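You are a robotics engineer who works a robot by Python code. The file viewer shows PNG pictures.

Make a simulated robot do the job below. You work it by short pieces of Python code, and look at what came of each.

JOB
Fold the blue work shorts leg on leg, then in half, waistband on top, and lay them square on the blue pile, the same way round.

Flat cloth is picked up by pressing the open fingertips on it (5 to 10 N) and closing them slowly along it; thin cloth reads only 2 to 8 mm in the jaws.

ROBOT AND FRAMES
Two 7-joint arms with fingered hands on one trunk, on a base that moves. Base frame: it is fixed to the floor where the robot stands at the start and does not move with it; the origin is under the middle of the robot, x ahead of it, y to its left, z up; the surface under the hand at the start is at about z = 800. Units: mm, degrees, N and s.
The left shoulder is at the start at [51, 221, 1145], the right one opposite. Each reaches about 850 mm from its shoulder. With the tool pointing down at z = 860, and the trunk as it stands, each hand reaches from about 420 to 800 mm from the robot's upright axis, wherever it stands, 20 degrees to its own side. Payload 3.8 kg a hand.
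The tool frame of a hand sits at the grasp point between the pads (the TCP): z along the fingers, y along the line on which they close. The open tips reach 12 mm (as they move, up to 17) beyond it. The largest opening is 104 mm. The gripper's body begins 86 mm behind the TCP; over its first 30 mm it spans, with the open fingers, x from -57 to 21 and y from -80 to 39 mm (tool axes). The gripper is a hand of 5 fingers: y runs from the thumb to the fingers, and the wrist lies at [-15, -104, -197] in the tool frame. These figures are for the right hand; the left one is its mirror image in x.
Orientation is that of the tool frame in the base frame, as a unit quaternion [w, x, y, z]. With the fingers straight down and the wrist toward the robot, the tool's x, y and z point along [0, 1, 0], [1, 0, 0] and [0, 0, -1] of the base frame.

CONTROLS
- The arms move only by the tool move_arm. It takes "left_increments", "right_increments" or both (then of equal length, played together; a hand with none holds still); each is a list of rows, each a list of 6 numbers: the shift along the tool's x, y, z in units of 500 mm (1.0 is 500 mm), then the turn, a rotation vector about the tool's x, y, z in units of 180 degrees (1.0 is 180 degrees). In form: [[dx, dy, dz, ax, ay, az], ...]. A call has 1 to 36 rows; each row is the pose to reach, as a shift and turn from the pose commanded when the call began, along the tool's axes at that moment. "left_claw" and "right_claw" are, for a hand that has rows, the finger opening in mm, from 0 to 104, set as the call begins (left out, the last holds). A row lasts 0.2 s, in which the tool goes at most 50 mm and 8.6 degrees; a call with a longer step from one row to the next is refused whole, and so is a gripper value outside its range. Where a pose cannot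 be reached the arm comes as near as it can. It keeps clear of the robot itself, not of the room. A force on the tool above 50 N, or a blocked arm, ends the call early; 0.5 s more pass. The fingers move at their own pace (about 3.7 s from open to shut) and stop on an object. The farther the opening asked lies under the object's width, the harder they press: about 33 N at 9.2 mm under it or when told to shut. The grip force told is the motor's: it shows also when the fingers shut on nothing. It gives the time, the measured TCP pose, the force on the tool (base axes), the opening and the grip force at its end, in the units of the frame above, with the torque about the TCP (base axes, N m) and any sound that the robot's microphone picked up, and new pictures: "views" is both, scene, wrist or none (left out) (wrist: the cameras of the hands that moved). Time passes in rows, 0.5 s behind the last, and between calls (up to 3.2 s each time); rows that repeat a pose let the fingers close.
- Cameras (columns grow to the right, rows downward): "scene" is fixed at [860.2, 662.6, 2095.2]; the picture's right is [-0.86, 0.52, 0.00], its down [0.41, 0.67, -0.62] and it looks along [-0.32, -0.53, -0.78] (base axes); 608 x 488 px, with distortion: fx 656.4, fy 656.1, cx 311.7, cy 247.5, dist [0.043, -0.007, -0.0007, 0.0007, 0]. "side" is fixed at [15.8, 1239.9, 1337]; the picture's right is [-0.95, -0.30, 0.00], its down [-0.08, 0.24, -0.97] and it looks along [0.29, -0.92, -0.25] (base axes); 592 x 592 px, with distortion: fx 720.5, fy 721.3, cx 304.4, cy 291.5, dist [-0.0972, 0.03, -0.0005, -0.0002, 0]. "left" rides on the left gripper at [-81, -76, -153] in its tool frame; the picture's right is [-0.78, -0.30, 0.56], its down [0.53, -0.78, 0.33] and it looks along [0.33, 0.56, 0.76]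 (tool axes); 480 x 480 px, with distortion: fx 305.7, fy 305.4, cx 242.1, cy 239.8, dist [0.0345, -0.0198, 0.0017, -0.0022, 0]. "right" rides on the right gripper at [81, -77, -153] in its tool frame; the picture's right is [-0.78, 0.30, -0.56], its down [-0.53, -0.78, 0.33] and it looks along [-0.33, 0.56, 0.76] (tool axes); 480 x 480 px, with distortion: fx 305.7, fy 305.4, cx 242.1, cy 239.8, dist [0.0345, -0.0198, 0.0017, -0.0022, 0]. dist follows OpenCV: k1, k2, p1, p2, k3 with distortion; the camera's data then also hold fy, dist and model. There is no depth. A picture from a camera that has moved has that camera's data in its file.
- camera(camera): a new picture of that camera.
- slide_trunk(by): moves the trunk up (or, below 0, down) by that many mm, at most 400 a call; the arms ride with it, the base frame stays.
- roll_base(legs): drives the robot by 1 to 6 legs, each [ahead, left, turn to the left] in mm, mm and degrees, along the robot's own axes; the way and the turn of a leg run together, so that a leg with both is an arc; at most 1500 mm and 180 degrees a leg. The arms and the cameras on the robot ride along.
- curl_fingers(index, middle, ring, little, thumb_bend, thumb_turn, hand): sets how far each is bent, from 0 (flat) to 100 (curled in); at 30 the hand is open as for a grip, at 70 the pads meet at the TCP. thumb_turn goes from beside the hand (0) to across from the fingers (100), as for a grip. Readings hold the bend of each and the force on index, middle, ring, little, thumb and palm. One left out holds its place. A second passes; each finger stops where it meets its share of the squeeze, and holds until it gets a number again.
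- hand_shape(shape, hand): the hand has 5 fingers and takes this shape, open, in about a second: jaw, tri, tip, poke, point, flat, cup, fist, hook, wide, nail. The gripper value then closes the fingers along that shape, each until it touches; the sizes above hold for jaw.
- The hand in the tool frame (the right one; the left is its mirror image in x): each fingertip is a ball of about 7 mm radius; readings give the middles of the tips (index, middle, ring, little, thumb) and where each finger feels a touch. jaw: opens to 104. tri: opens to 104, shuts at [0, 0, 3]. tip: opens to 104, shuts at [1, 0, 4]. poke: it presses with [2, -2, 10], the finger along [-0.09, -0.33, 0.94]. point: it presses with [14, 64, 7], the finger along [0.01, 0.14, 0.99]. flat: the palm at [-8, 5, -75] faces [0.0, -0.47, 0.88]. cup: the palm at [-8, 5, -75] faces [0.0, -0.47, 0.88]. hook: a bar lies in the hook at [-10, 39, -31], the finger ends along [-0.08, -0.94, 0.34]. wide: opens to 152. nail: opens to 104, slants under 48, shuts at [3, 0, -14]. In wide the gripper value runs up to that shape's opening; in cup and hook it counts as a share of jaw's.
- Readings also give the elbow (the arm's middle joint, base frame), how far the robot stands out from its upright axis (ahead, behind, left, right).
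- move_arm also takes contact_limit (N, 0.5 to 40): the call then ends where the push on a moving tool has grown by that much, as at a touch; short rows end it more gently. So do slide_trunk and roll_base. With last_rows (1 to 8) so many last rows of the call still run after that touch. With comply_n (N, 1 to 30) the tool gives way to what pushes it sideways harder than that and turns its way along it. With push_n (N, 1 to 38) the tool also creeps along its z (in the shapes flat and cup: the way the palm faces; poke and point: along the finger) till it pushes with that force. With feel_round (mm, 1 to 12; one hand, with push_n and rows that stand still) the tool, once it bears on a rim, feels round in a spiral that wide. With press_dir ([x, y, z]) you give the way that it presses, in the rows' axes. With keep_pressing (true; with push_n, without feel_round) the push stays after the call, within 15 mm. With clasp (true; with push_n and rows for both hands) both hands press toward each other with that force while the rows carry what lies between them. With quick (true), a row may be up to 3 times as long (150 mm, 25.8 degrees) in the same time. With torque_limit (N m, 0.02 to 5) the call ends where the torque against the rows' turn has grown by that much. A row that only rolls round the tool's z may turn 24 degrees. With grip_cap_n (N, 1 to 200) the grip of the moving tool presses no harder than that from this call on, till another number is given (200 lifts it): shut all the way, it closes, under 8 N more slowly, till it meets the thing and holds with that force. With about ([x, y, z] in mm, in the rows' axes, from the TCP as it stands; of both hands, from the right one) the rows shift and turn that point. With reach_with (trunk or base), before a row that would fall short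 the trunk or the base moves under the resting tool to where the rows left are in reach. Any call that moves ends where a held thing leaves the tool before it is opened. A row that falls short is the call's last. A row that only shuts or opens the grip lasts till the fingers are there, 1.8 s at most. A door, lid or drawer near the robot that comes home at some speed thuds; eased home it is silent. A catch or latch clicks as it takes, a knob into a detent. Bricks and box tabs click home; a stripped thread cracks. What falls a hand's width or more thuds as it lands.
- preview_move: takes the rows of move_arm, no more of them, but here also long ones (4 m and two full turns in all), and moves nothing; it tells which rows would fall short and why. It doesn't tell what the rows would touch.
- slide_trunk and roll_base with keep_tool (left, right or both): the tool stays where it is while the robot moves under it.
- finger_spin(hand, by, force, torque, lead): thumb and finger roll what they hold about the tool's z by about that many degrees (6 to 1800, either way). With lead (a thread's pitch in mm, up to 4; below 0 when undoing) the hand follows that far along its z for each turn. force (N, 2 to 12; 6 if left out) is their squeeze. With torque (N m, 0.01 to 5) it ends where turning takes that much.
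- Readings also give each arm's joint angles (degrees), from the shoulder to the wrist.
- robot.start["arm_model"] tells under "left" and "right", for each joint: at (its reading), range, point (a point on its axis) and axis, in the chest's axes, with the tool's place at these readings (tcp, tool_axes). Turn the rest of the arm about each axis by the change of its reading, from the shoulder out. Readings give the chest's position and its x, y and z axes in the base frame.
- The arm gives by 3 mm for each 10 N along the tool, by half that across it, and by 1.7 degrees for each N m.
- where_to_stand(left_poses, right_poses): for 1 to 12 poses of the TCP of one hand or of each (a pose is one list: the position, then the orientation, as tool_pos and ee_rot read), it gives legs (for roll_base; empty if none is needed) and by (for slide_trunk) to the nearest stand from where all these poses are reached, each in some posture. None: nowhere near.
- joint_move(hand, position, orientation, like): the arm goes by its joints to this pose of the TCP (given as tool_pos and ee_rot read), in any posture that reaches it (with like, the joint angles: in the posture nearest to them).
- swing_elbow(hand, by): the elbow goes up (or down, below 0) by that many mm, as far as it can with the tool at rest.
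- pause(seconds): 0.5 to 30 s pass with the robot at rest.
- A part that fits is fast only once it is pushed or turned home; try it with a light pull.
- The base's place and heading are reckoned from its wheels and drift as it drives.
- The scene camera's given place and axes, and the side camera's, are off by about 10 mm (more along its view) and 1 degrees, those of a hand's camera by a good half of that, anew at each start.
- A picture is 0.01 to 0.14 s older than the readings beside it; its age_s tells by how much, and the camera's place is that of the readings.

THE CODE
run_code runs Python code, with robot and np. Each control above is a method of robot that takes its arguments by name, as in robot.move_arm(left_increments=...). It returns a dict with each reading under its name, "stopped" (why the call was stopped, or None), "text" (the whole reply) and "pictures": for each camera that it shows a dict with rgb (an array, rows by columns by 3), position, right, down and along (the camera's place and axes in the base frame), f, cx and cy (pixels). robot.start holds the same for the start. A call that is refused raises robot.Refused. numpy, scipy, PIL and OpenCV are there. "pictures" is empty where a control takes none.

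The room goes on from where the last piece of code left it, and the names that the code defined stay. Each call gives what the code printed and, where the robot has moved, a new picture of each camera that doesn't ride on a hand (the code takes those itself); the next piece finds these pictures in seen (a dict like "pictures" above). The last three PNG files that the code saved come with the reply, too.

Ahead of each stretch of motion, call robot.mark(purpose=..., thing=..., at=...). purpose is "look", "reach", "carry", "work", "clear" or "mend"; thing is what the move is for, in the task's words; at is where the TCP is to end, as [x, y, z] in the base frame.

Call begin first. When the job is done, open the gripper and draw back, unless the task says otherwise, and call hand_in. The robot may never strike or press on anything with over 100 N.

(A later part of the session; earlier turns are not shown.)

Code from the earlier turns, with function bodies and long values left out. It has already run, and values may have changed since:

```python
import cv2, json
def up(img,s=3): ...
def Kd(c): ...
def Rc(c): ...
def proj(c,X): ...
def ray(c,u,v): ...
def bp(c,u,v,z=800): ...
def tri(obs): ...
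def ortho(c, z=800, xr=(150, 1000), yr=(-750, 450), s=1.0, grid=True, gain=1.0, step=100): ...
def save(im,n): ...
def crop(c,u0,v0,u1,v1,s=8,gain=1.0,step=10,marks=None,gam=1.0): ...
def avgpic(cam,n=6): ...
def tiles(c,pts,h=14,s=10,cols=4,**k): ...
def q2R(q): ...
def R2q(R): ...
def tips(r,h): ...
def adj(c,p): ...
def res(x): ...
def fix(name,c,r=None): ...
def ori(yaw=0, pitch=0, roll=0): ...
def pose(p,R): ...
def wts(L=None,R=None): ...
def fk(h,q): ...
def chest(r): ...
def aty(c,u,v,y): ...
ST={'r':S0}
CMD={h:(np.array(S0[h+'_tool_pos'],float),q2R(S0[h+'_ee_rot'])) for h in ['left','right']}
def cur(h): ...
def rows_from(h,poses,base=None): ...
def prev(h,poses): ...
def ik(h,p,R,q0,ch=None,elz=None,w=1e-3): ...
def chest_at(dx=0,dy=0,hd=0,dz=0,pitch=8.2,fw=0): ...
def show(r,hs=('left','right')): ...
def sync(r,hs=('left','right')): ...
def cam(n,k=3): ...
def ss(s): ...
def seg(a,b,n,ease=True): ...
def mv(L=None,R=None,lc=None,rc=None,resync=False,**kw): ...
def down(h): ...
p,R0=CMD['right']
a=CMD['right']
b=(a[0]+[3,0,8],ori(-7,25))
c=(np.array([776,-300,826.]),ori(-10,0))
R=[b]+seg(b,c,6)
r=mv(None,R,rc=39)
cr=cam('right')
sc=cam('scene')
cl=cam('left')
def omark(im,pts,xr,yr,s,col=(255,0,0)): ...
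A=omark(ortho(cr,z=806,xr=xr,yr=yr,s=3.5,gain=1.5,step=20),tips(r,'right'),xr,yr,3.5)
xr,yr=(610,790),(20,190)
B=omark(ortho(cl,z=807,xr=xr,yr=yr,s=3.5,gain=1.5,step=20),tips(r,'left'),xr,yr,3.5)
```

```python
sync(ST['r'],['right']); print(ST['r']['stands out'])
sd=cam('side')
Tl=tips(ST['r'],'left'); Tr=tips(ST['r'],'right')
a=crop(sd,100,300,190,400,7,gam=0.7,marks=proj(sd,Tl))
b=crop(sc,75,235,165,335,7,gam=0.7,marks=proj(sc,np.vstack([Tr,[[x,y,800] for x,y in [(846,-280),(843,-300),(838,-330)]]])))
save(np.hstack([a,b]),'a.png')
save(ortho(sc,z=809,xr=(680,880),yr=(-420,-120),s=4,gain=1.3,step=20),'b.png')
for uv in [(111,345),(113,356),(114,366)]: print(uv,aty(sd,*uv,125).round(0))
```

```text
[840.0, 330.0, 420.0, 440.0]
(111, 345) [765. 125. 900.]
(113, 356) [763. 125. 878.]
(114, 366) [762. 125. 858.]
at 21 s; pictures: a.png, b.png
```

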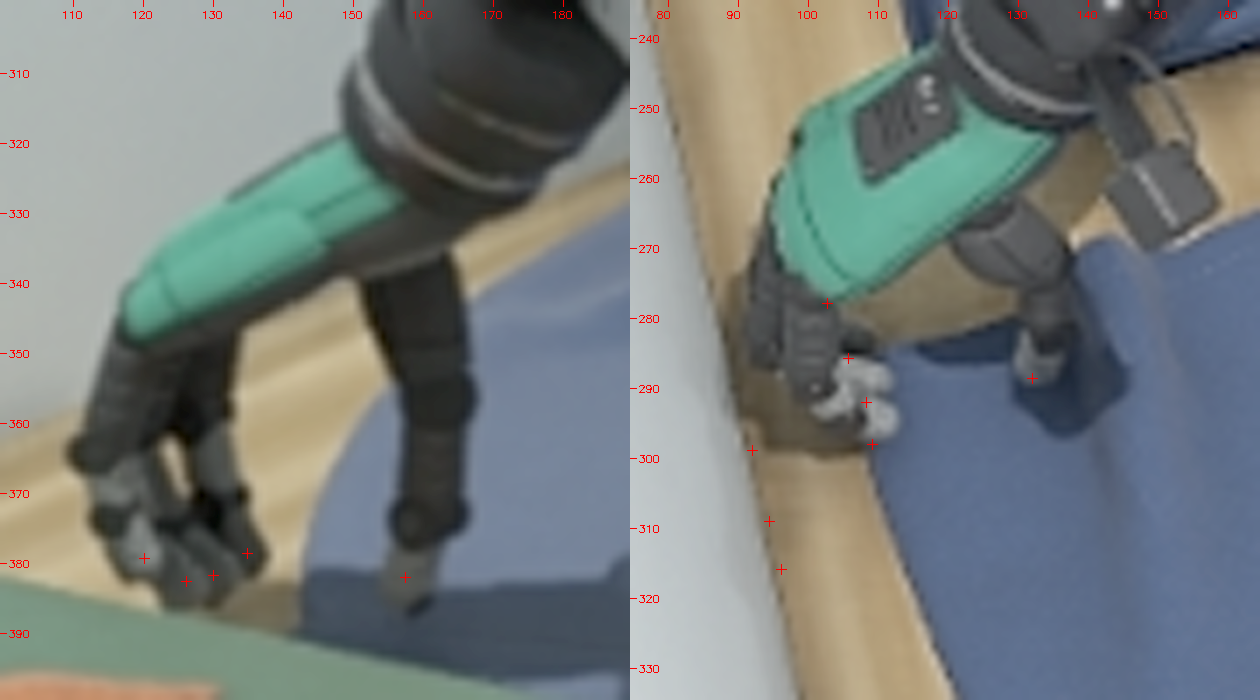

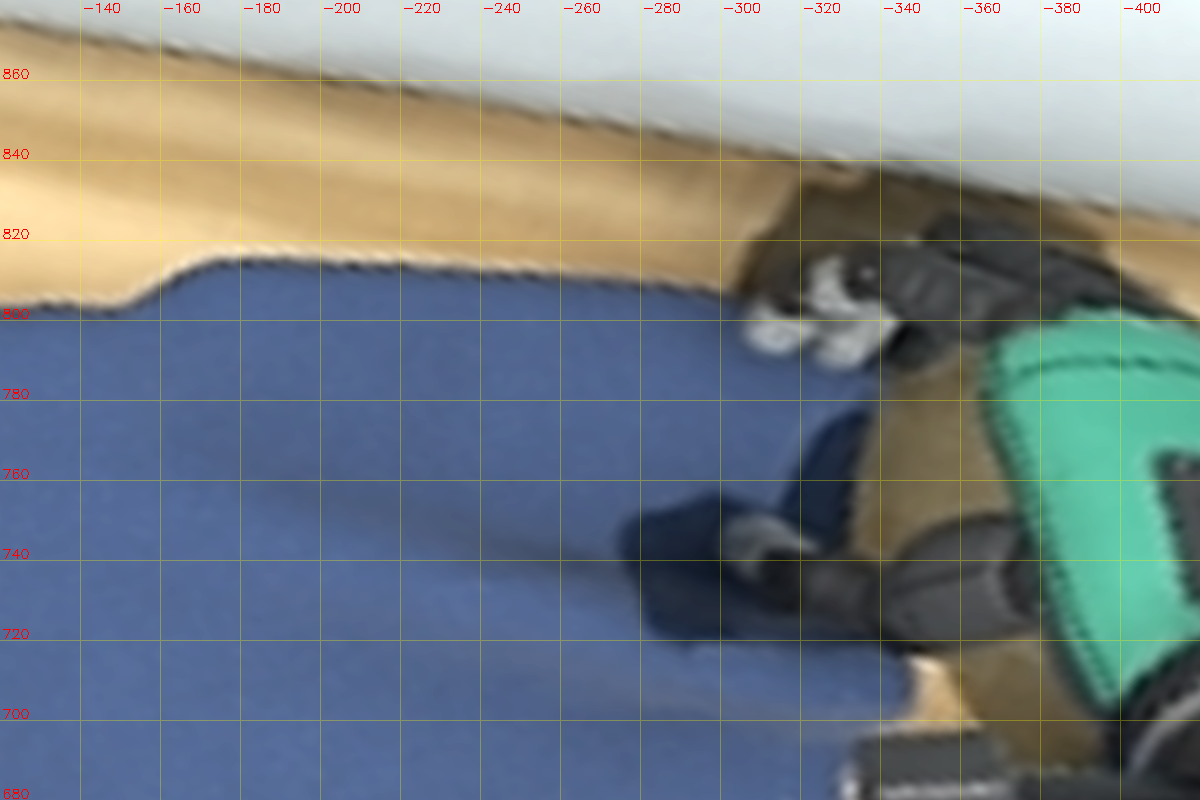

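```python
robot.mark(purpose='reach',thing='far edge of the blue work shorts',at=[779,-300,813])
gl=(np.array([707,108,814.]),ori(0,0)); gr=(np.array([779,-300,815.]),ori(-10,0))
L=seg(CMD['left'],gl,4)+[gl]*2; R=seg(CMD['right'],gr,4)+[gr]*2
r=mv(L,R,push_n=7); show(r); print(r['text'][-600:])
for h in ['left','right']: print(h,tips(r,h).round(1).tolist())
cr=cam('right'); cl=cam('left')
save(np.hstack([crop(cl,140,180,360,420,3,gam=0.7,step=0),crop(cr,140,180,360,420,3,gam=0.7,step=0)]),'a.png')
```

```text
t 22.2 stopped None
left [705.9, 107.1, 814.9] z [-0.   -0.01 -1.  ] y [ 1. -0. -0.] F [0.2, -0.9, 10.7] w 38.0 gf 0.1 ff [0.0, 0.0, 0.0, 0.0, 0.1, 0.1] q [102.7, 31.2, -80.6, 80.1, 56.2, -70.9, 51.5] el [364.0, 347.0, 983.1]
right [777.2, -299.8, 813.8] z [ 0. -0. -1.] y [ 0.98 -0.17  0.  ] F [-2.5, 0.5, 8.3] w 40.0 gf 0.0 ff [0.0, 0.1, 0.0, 0.1, 0.0, 0.0] q [110.0, 36.5, -92.1, 54.8, 71.9, -57.7, 34.1] el [353.1, -371.0, 1010.9]
base [-2.2, -2.1, 0.2] chest [60.2, 0.3, 1018.2] [0.9487, -0.0001, -0.3161] trunk [-104.0, 353.0]

right_fingertips: [[6.4, 27.0, 4.2], [-11.3, 26.2, 3.5], [-28.0, 27.9, 0.7], [-43.5, 29.5, -11.7], [-0.2, -27.7, 2.8]]
right_joint angles: [110.0, 36.5, -92.1, 54.8, 71.9, -57.7, 34.1]
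right_elbow: [353.1, -371.0, 1010.9]
left joints allow a turn about the tool's z of: [80.0, -80.0]
right joints allow a turn about the tool's z of: [50.0, -40.0]
trunk travel left (down, up): [-104.0, 353.0]
robot x, y, heading: [-2.2, -2.1, 0.2]
stands out: [840.0, 330.0, 420.0, 430.0]
chest position: [60.2, 0.3, 1018.2]
chest axes: [[0.9487, -0.0001, -0.3161], [0.0001, 1.0, -0.0002], [0.3161, 0.0001, 0.9487]]
left [[731.9, 101.2, 810.3], [732.2, 118.6, 810.6], [731.4, 133.5, 814.5], [733.8, 148.8, 826.8], [680.0, 106.9, 811.2]]
right [[804.9, -298.2, 809.7], [801.1, -315.5, 810.4], [799.8, -332.2, 813.2], [798.7, -347.8, 825.6], [749.9, -295.2, 810.9]]
at 22 s; pictures: scene, side, a.png
```

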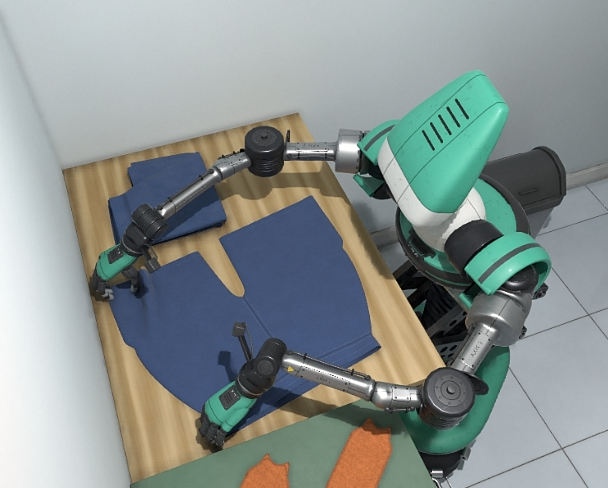

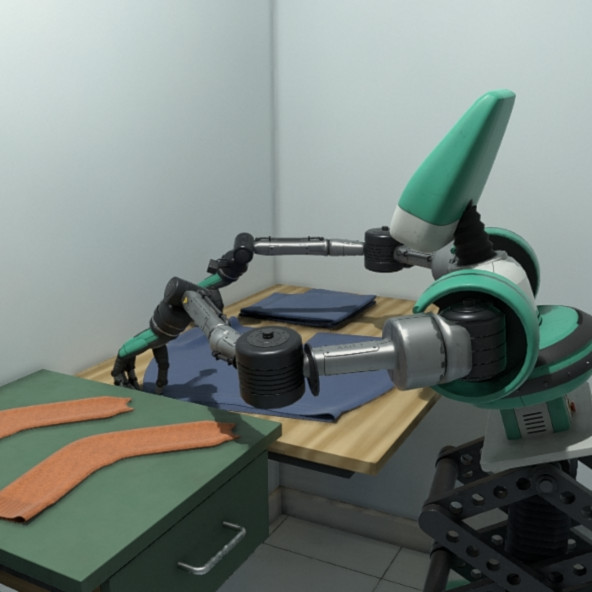

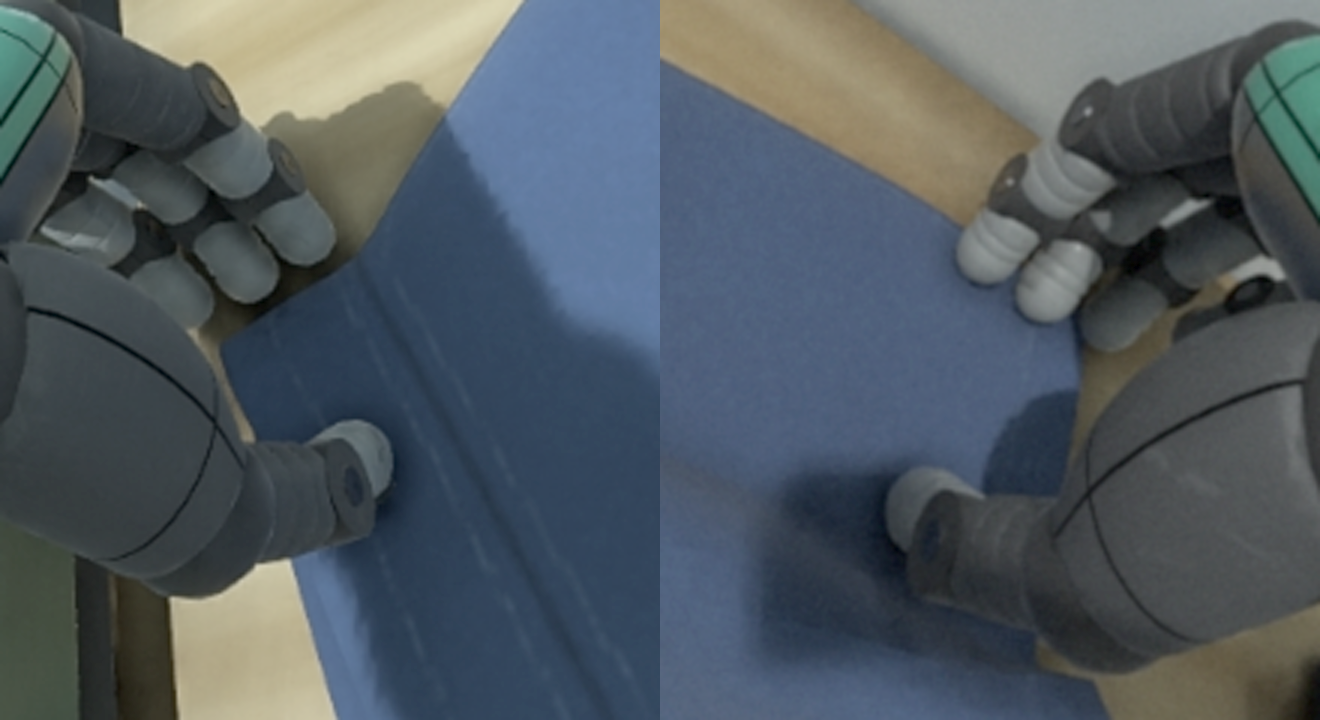

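```python
robot.mark(purpose='work',thing='pinch the far edge of the blue work shorts',at=[770,-299,813])
pl,Rl=CMD['left']; pr,Rr=CMD['right']
fr=[0.05,0.2,0.35,0.5,0.65,0.8,0.93,1,1]
L=[(pl+np.array([-16,0,0])*f,Rl) for f in fr]; R=[(pr+np.array([-6,1,0])*f,Rr) for f in fr]
r=mv(L,R,lc=0,rc=0,push_n=7); show(r); 
for h in ['left','right']: print(h,tips(r,h).round(1).tolist())
cr=cam('right'); cl=cam('left')
save(np.hstack([crop(cl,140,180,360,420,3,gam=0.7,step=0),crop(cr,140,180,360,420,3,gam=0.7,step=0)]),'a.png')
sc=cam('scene'); save(ortho(sc,z=806,xr=(450,920),yr=(-450,200),s=2,gain=1.3,step=50),'b.png')
```

```text
t 26.3 stopped None
left [692.1, 107.7, 815.3] z [ 0.   -0.01 -1.  ] y [ 1. -0.  0.] F [2.5, -1.1, 7.6] w 0.0 gf 32.9 ff [0.0, 0.1, 0.0, 0.0, 0.0, 0.0] q [102.3, 33.7, -80.3, 85.2, 55.1, -72.1, 53.9] el [358.1, 359.0, 981.9]
right [772.7, -298.6, 814.7] z [ 0.01 -0.   -1.  ] y [ 0.98 -0.17  0.01] F [1.2, 0.4, 6.4] w 0.0 gf 33.1 ff [0.0, 0.1, 0.0, 0.1, 0.0, 0.0] q [110.2, 38.2, -92.3, 58.2, 70.6, -57.9, 36.1] el [348.1, -379.1, 1012.0]
base [-2.2, -2.1, 0.2] chest [61.3, -0.1, 1018.2] [0.9483, 0.0, -0.3173] trunk [-104.0, 353.0]
left [[693.0, 100.3, 811.8], [692.2, 119.0, 810.9], [691.0, 135.0, 814.4], [694.4, 151.4, 826.2], [677.5, 106.9, 811.4]]
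right [[779.2, -292.5, 810.2], [772.4, -309.5, 810.8], [766.5, -326.2, 813.8], [766.5, -341.9, 826.6], [766.2, -294.3, 813.5]]
at 26 s; pictures: scene, side, a.png, b.png
```

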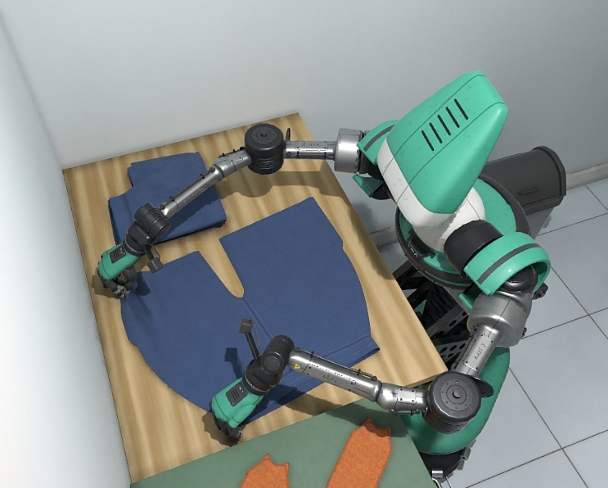

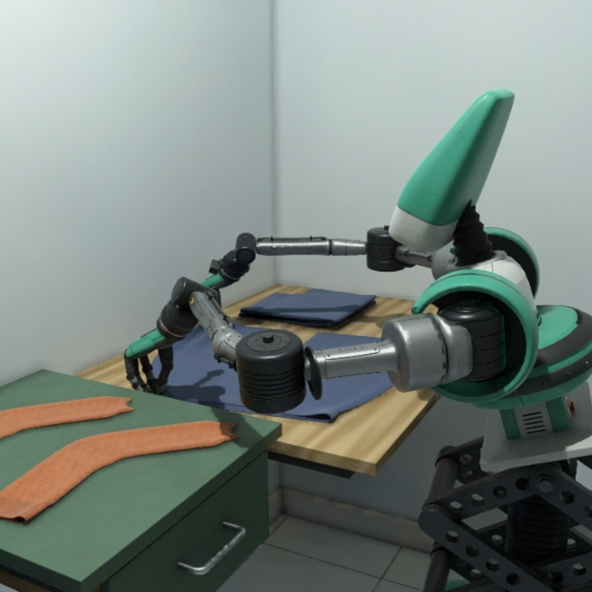

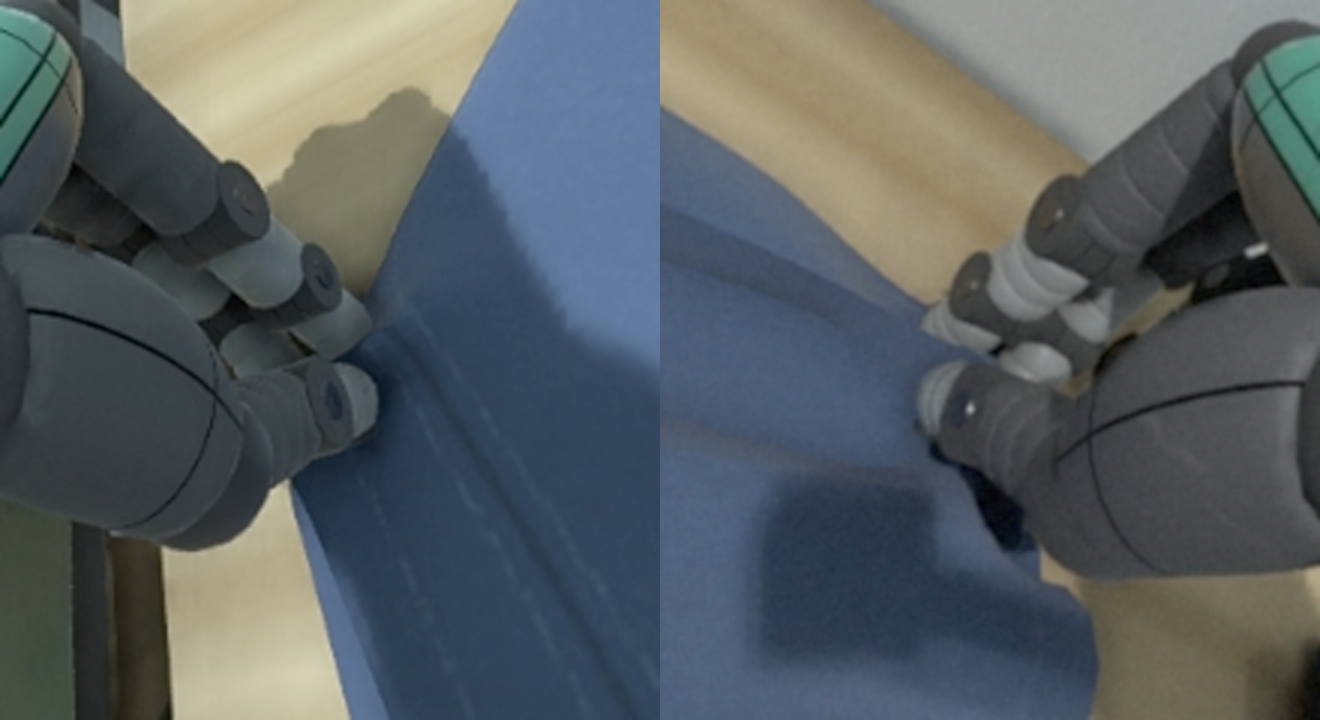

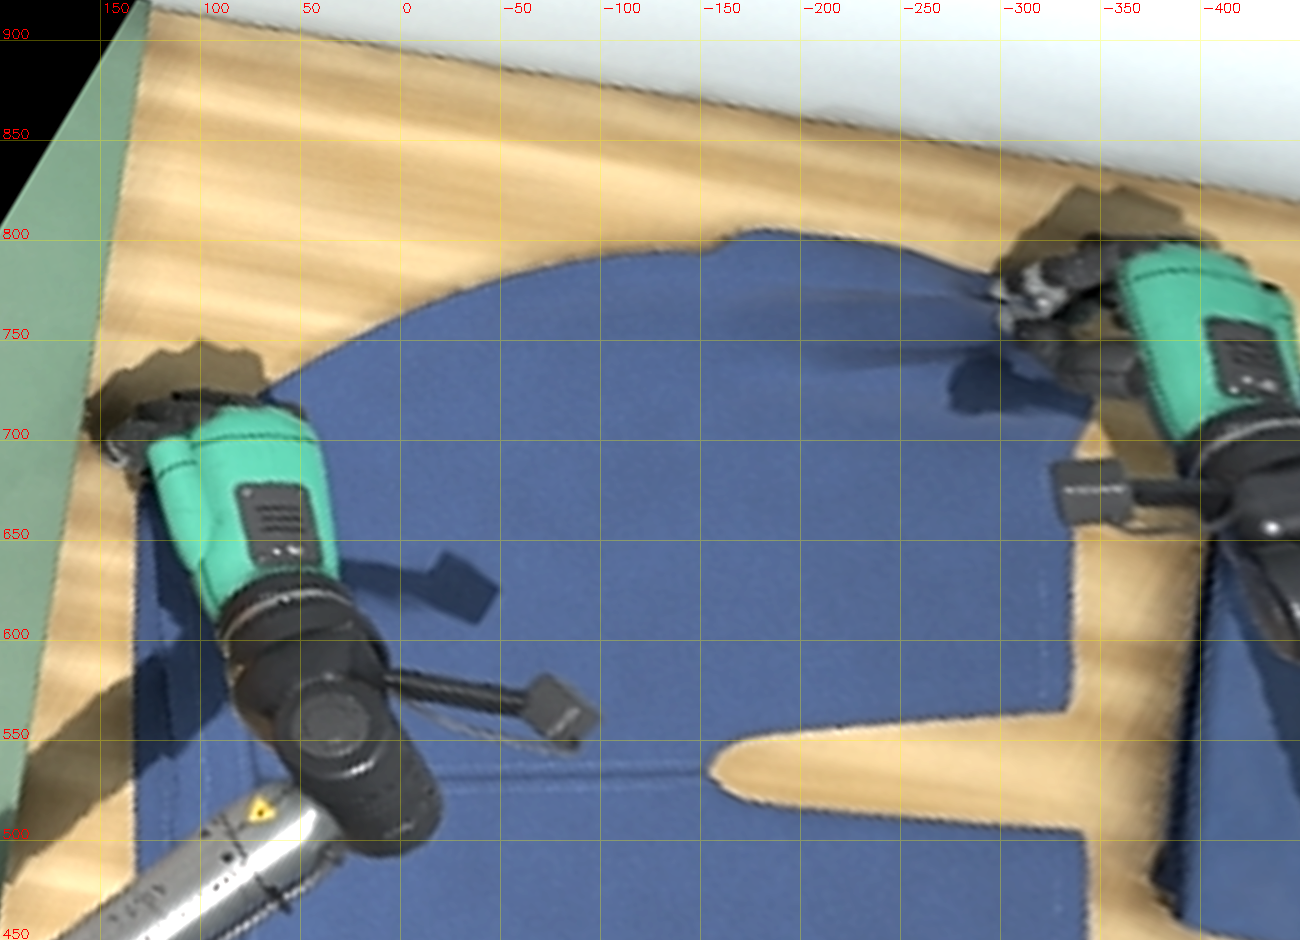

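```python
def arcL(th,R=160): t=np.radians(th); return np.array([527+R*np.cos(t),107-9*th/180,816+R*np.sin(t)])
def arcR(th,R=250): t=np.radians(th); return np.array([537+R*np.cos(t),-298-15*th/180,816+R*np.sin(t)])
# preview of the whole path, the base's roll taken out
Lp=[(arcL(t),ori(0,p)) for t,p in [(20,3),(44,10)]]+[(arcL(t)+[230,0,0],ori(3,p)) for t,p in [(136,10),(155,25),(175,38)]]
Rp=[(arcR(t),ori(-7,p)) for t,p in [(20,3),(40,6),(62,10)]]+[(arcR(t)+[230,0,0],ori(y,p)) for t,p,y in [(118,10,-5),(140,22,-2),(160,32,0),(177,38,2)]]
print(prev('left',Lp)); print(prev('right',Rp))
robot.mark(purpose='work',thing='fold the far leg of the blue work shorts onto the near leg',at=[283,-313,830])
pl,Rl=CMD['left']; pr,Rr=CMD['right']
L=[(pl+[-1,0,6],Rl),(pl+[-3,0,16],Rl)]+[(arcL(t),ori(0,t/6)) for t in (11,16,21,25)]
R=[(pr+[0,0,6],Rr),(pr+[-1,0,18],Rr)]+[(arcR(t,240),ori(-9,t/6)) for t in (10,16,21,25)]
r=mv(L,R,resync=True); show(r)
cr=cam('right'); cl=cam('left')
save(np.hstack([crop(cl,100,140,400,480,2,gam=0.7,step=0),crop(cr,100,140,400,480,2,gam=0.7,step=0)]),'a.png')
save(crop(cam('side'),90,240,410,440,4,gain=1.2,gam=0.8,step=20),'c.png')
save(crop(cam('scene'),70,190,400,450,4,gain=1.2,gam=0.8,step=20),'b.png')
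```

```text
every row is in reach
left fingertips at the last pose, as now bent (base frame): [[600.0, 92.0, 824.0], [599.0, 110.0, 823.0], [595.0, 126.0, 825.0], [589.0, 141.0, 837.0], [588.0, 97.0, 815.0]]
every row is in reach
right fingertips at the last pose, as now bent (base frame): [[524.0, -306.0, 825.0], [520.0, -324.0, 823.0], [518.0, -342.0, 824.0], [512.0, -357.0, 836.0], [512.0, -311.0, 820.0]]
t 28.4 stopped None
left [671.8, 105.3, 879.4] z [ 0.07 -0.   -1.  ] y [ 1.   -0.    0.07] F [0.2, -0.8, -0.4] w 0.0 gf 32.9 ff [0.0, 0.0, 0.0, 0.1, 0.0, 0.1] q [106.2, 36.6, -76.8, 93.4, 54.9, -78.5, 56.3] el [351.9, 372.0, 1002.9]
right [754.3, -300.8, 912.3] z [ 0.06 -0.01 -1.  ] y [ 0.99 -0.15  0.06] F [-1.0, 0.9, -0.8] w 0.0 gf 33.4 ff [0.0, 0.0, 0.1, 0.0, 0.1, 0.0] q [118.4, 43.4, -89.4, 66.6, 71.4, -65.5, 35.4] el [329.0, -400.0, 1046.0]
base [-2.2, -2.1, 0.2] chest [62.3, 0.1, 1018.5] [0.9481, 0.0, -0.3179] trunk [-104.0, 353.0]
at 29 s; pictures: scene, side, a.png, c.png, b.png
```

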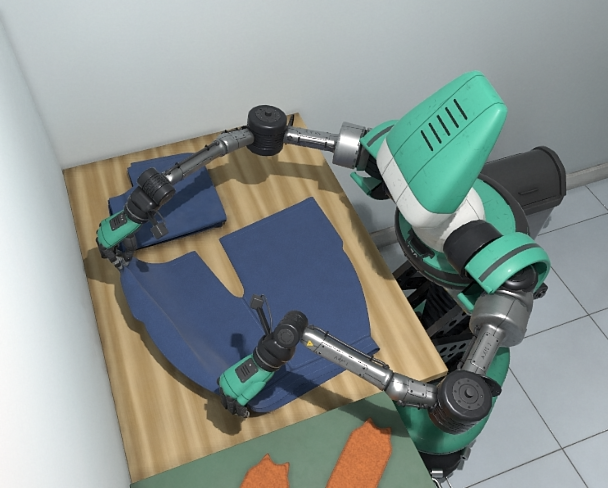

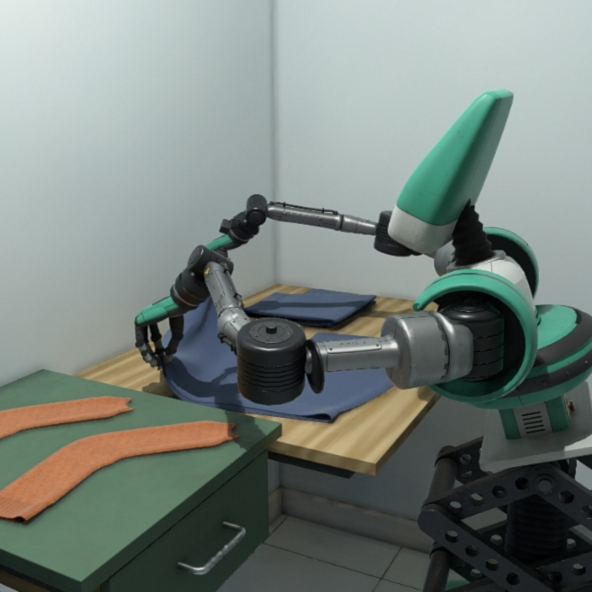

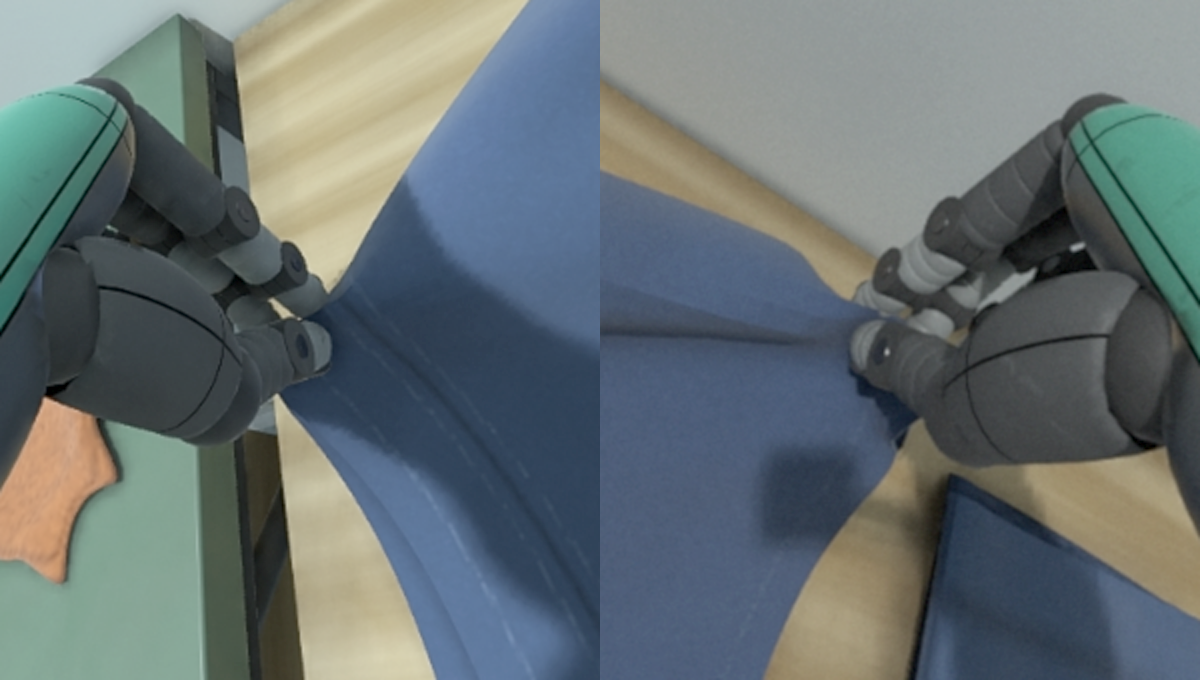

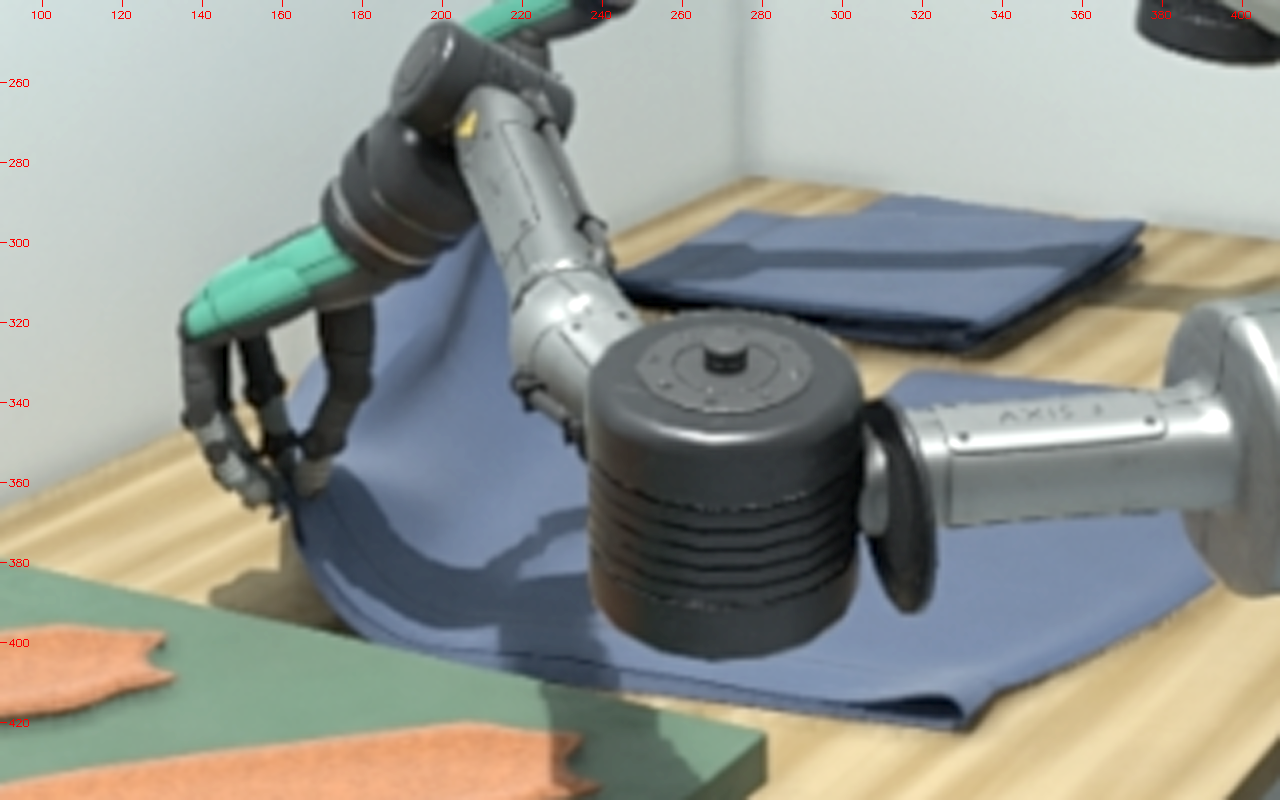

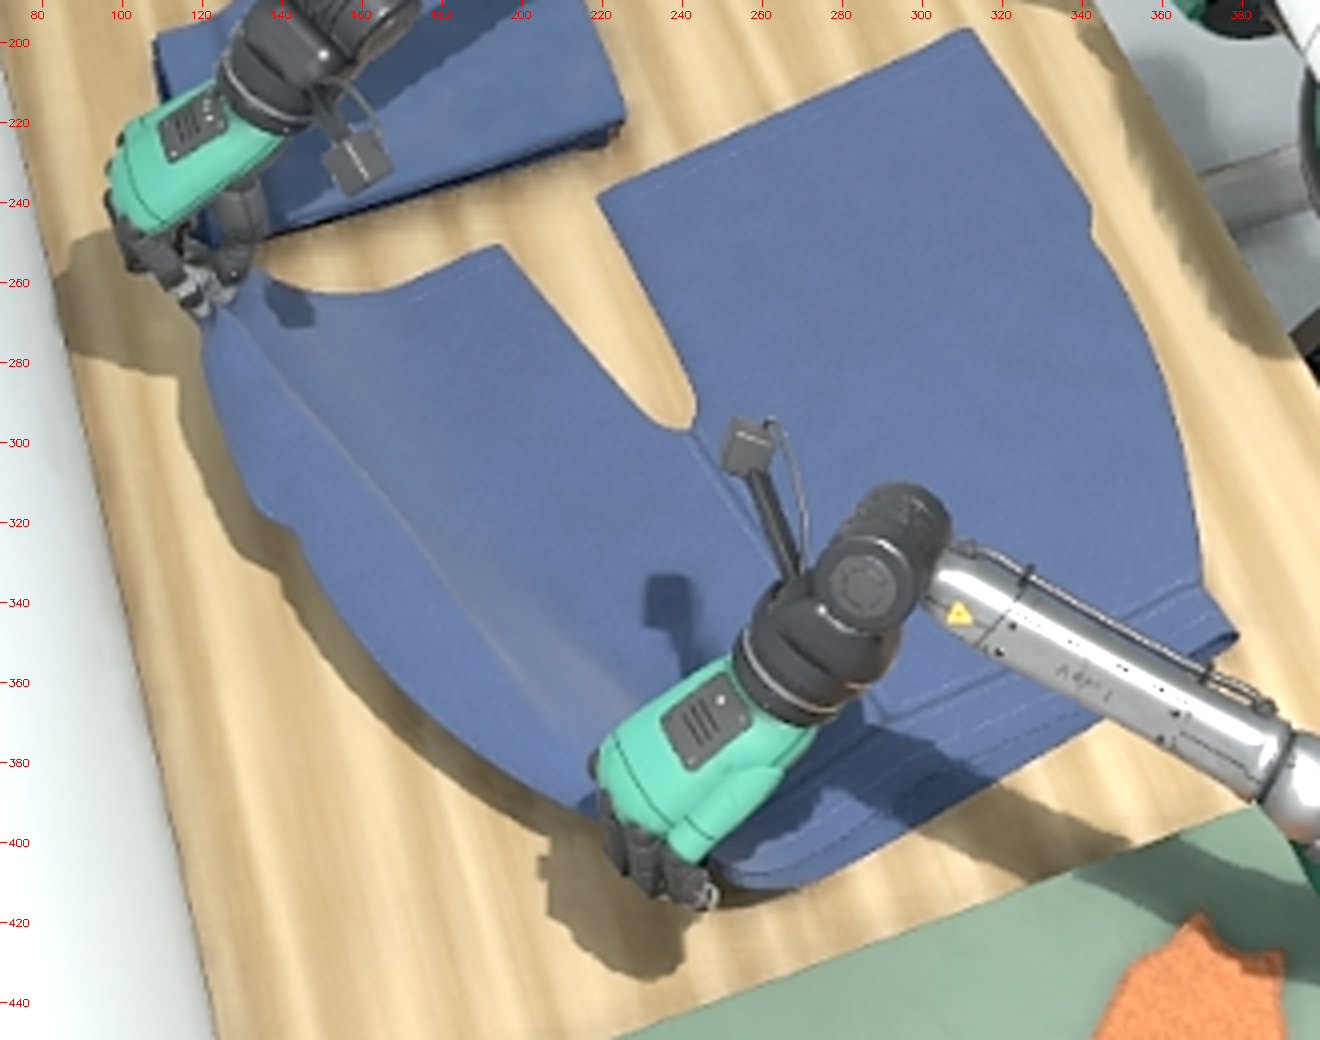

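```python
robot.mark(purpose='work',thing='fold the far leg of the blue work shorts onto the near leg',at=[420,-306,1030])
n=6
L=[(arcL(25+19*i/n,158),ori(1,4+6*i/n)) for i in range(1,n+1)]
R=[(arcR(25+37*i/n,240+6*i/n),ori(-9+3*i/n,4+6*i/n)) for i in range(1,n+1)]
r=mv(L,R); show(r)
if not r['stopped']:
    r=robot.roll_base(legs=[[-230,0,0]]); sync(r); show(r)
cr=cam('right'); cl=cam('left')
save(np.hstack([up(cl['rgb'],1.3),up(cr['rgb'],1.3)]),'a.png')
save(crop(cam('side'),150,200,470,440,4,gain=1.2,gam=0.8,step=20),'c.png')
save(crop(cam('scene'),100,150,430,450,4,gain=1.2,gam=0.8,step=20),'b.png')
```

```text
t 30.3 stopped None
left [640.7, 105.0, 925.1] z [ 0.17  0.01 -0.99] y [0.99 0.02 0.17] F [-0.1, -0.3, 0.2] w 0.0 gf 33.4 ff [0.1, 0.1, 0.0, 0.1, 0.1, 0.0] q [110.1, 40.8, -75.7, 104.3, 53.1, -83.0, 62.3] el [340.0, 390.0, 1017.9]
right [652.1, -302.3, 1032.9] z [ 0.18 -0.02 -0.98] y [ 0.98 -0.11  0.18] F [-0.7, 1.3, -1.3] w 0.0 gf 33.4 ff [0.0, 0.1, 0.0, 0.0, 0.0, 0.1] q [130.6, 60.0, -84.5, 93.9, 72.1, -77.4, 40.4] el [258.0, -459.0, 1072.2]
base [-2.3, -2.1, 0.2] chest [62.8, -0.0, 1017.4] [0.9476, 0.0001, -0.3196] trunk [-104.0, 353.0]
t 32.8 stopped None
left [416.2, 103.3, 924.9] z [ 0.17  0.01 -0.99] y [0.99 0.02 0.17] F [0.3, -0.6, 0.0] w 0.0 gf 33.1 ff [0.0, 0.0, 0.0, 0.1, 0.0, 0.0] q [110.1, 40.8, -75.7, 104.4, 53.0, -83.0, 62.3] el [115.9, 389.2, 1018.1]
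right [427.4, -304.8, 1031.9] z [ 0.17 -0.02 -0.98] y [ 0.98 -0.1   0.17] F [-0.5, 1.0, -1.1] w 0.0 gf 32.9 ff [0.0, 0.0, 0.0, 0.0, 0.0, 0.0] q [130.6, 60.0, -84.4, 93.5, 72.7, -77.3, 39.6] el [32.1, -459.9, 1071.0]
base [-226.2, 0.6, -0.2] chest [-161.7, -0.6, 1017.0] [0.9472, -0.0017, -0.3205] trunk [-103.0, 354.0]
at 33 s; pictures: scene, side, a.png, c.png, b.png
```

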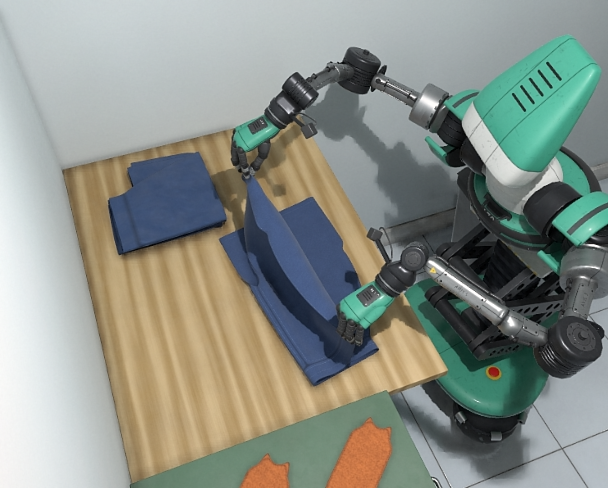

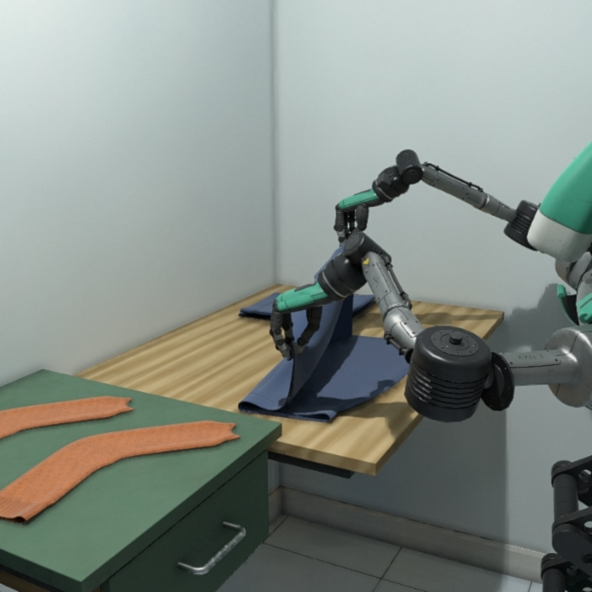

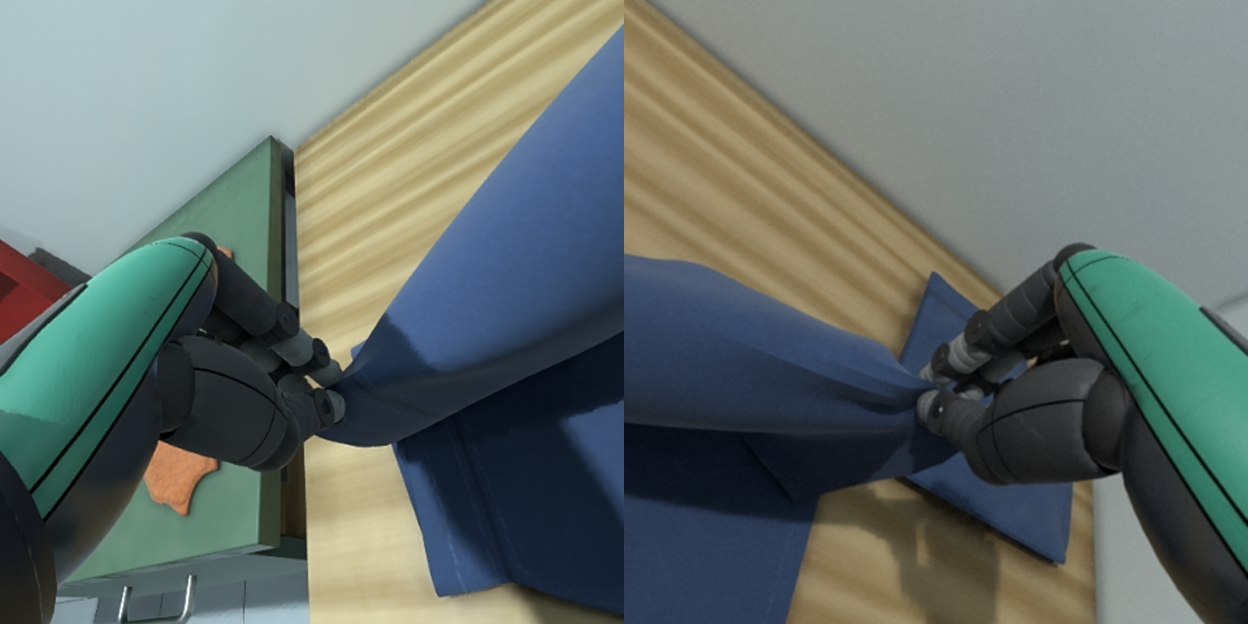

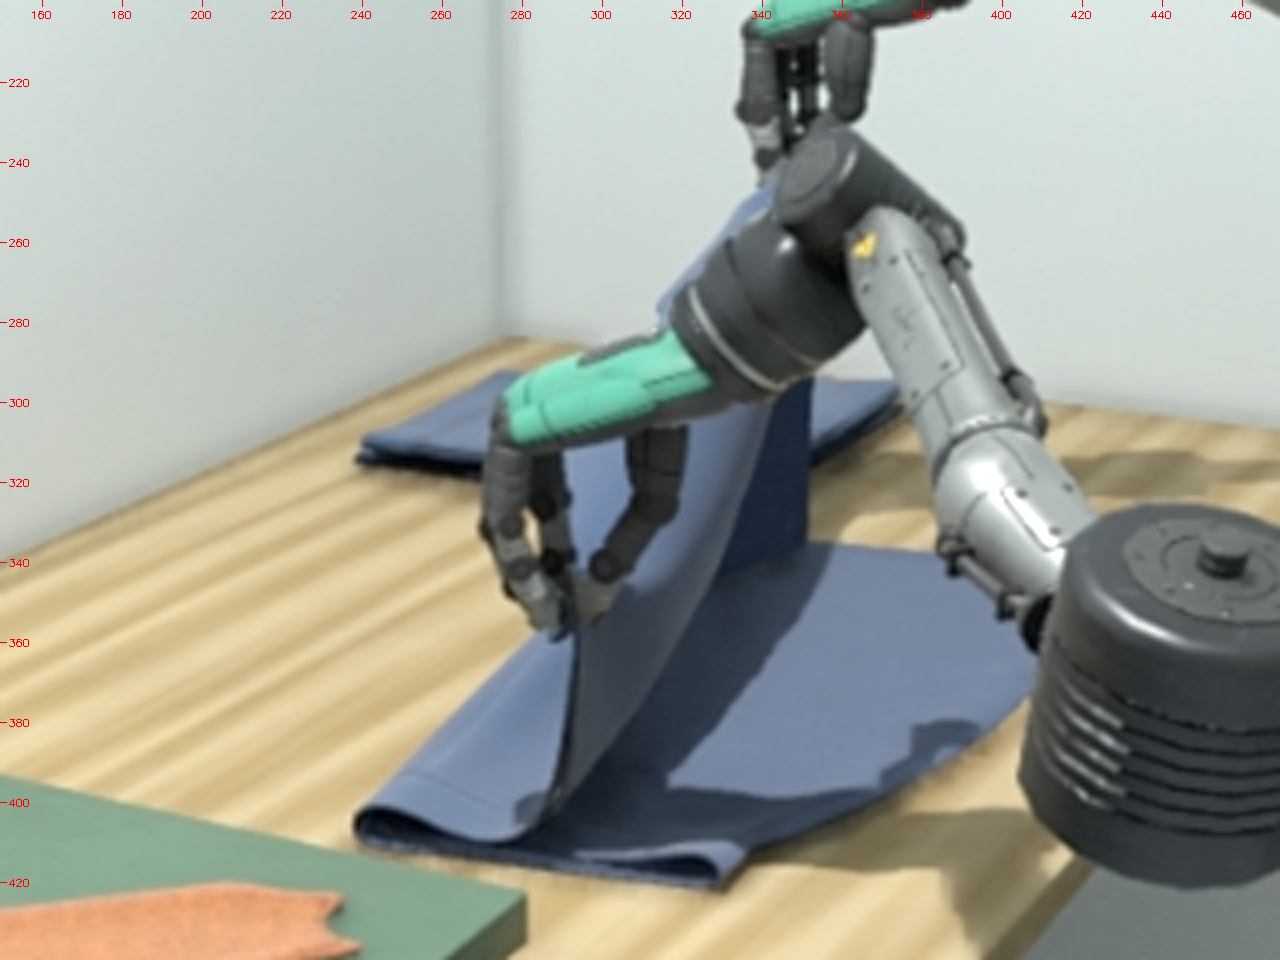

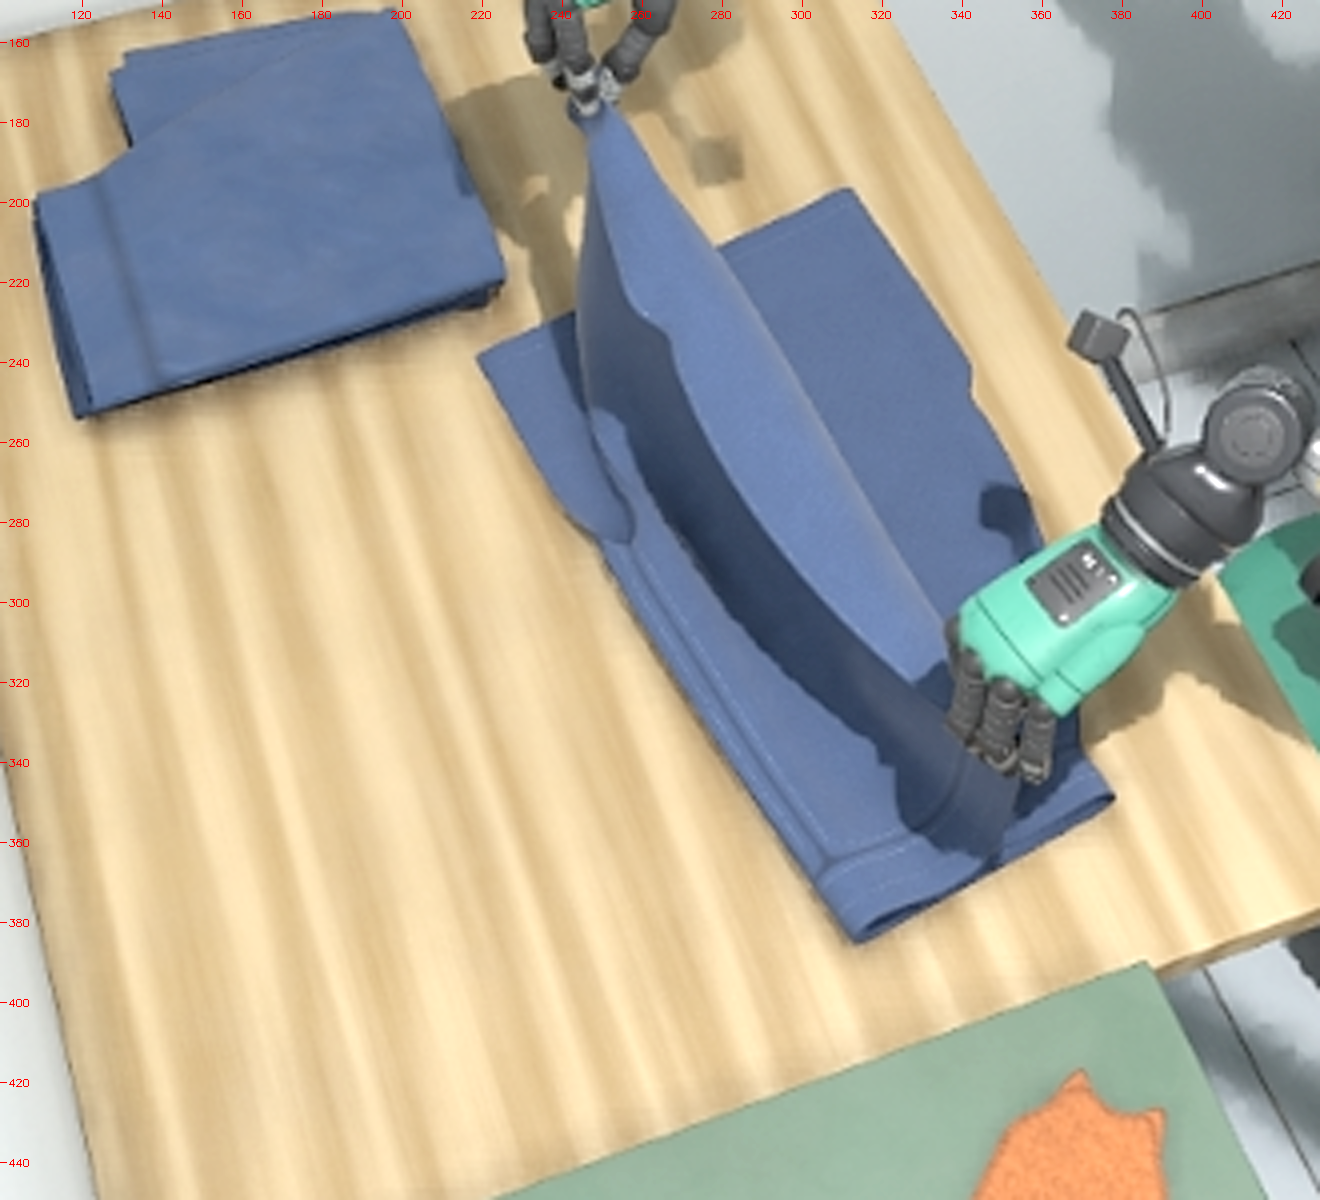

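```python
sc=cam('scene'); sd=cam('side')
save(ortho(sc,z=808,xr=(180,620),yr=(-450,200),s=2,gain=1.3,step=50),'b.png')
pts=[(242,410),(238.3,405),(243,401),(255,403.5),(268,408.5),(278,408.8),(286,403),(290.5,385),(293,360),(293,347)]
W=np.array([aty(sd,*uv,128) for uv in pts]); print(W.round(0)); print(np.cumsum(np.linalg.norm(np.diff(W,axis=0),axis=1)).round(0))
Tl=tips(ST['r'],'left'); Tr=tips(ST['r'],'right')
a=crop(sd,230,320,340,430,6,gam=0.7,marks=np.vstack([proj(sd,Tl),pts]))
b=crop(sc,215,130,305,240,6,gam=0.7,marks=proj(sc,Tr))
save(np.hstack([a,b]),'a.png')
save(ortho(cr,z=806,xr=(300,800),yr=(-750,-200),s=2,gain=1.6,step=50),'c.png')
```

```text
[[500. 128. 805.]
 [507. 128. 814.]
 [498. 128. 823.]
 [475. 128. 821.]
 [450. 128. 814.]
 [431. 128. 816.]
 [416. 128. 829.]
 [407. 128. 864.]
 [402. 128. 911.]
 [402. 128. 934.]]
[ 11.  24.  47.  73.  92. 112. 148. 194. 218.]
at 33 s; pictures: b.png, a.png, c.png
```

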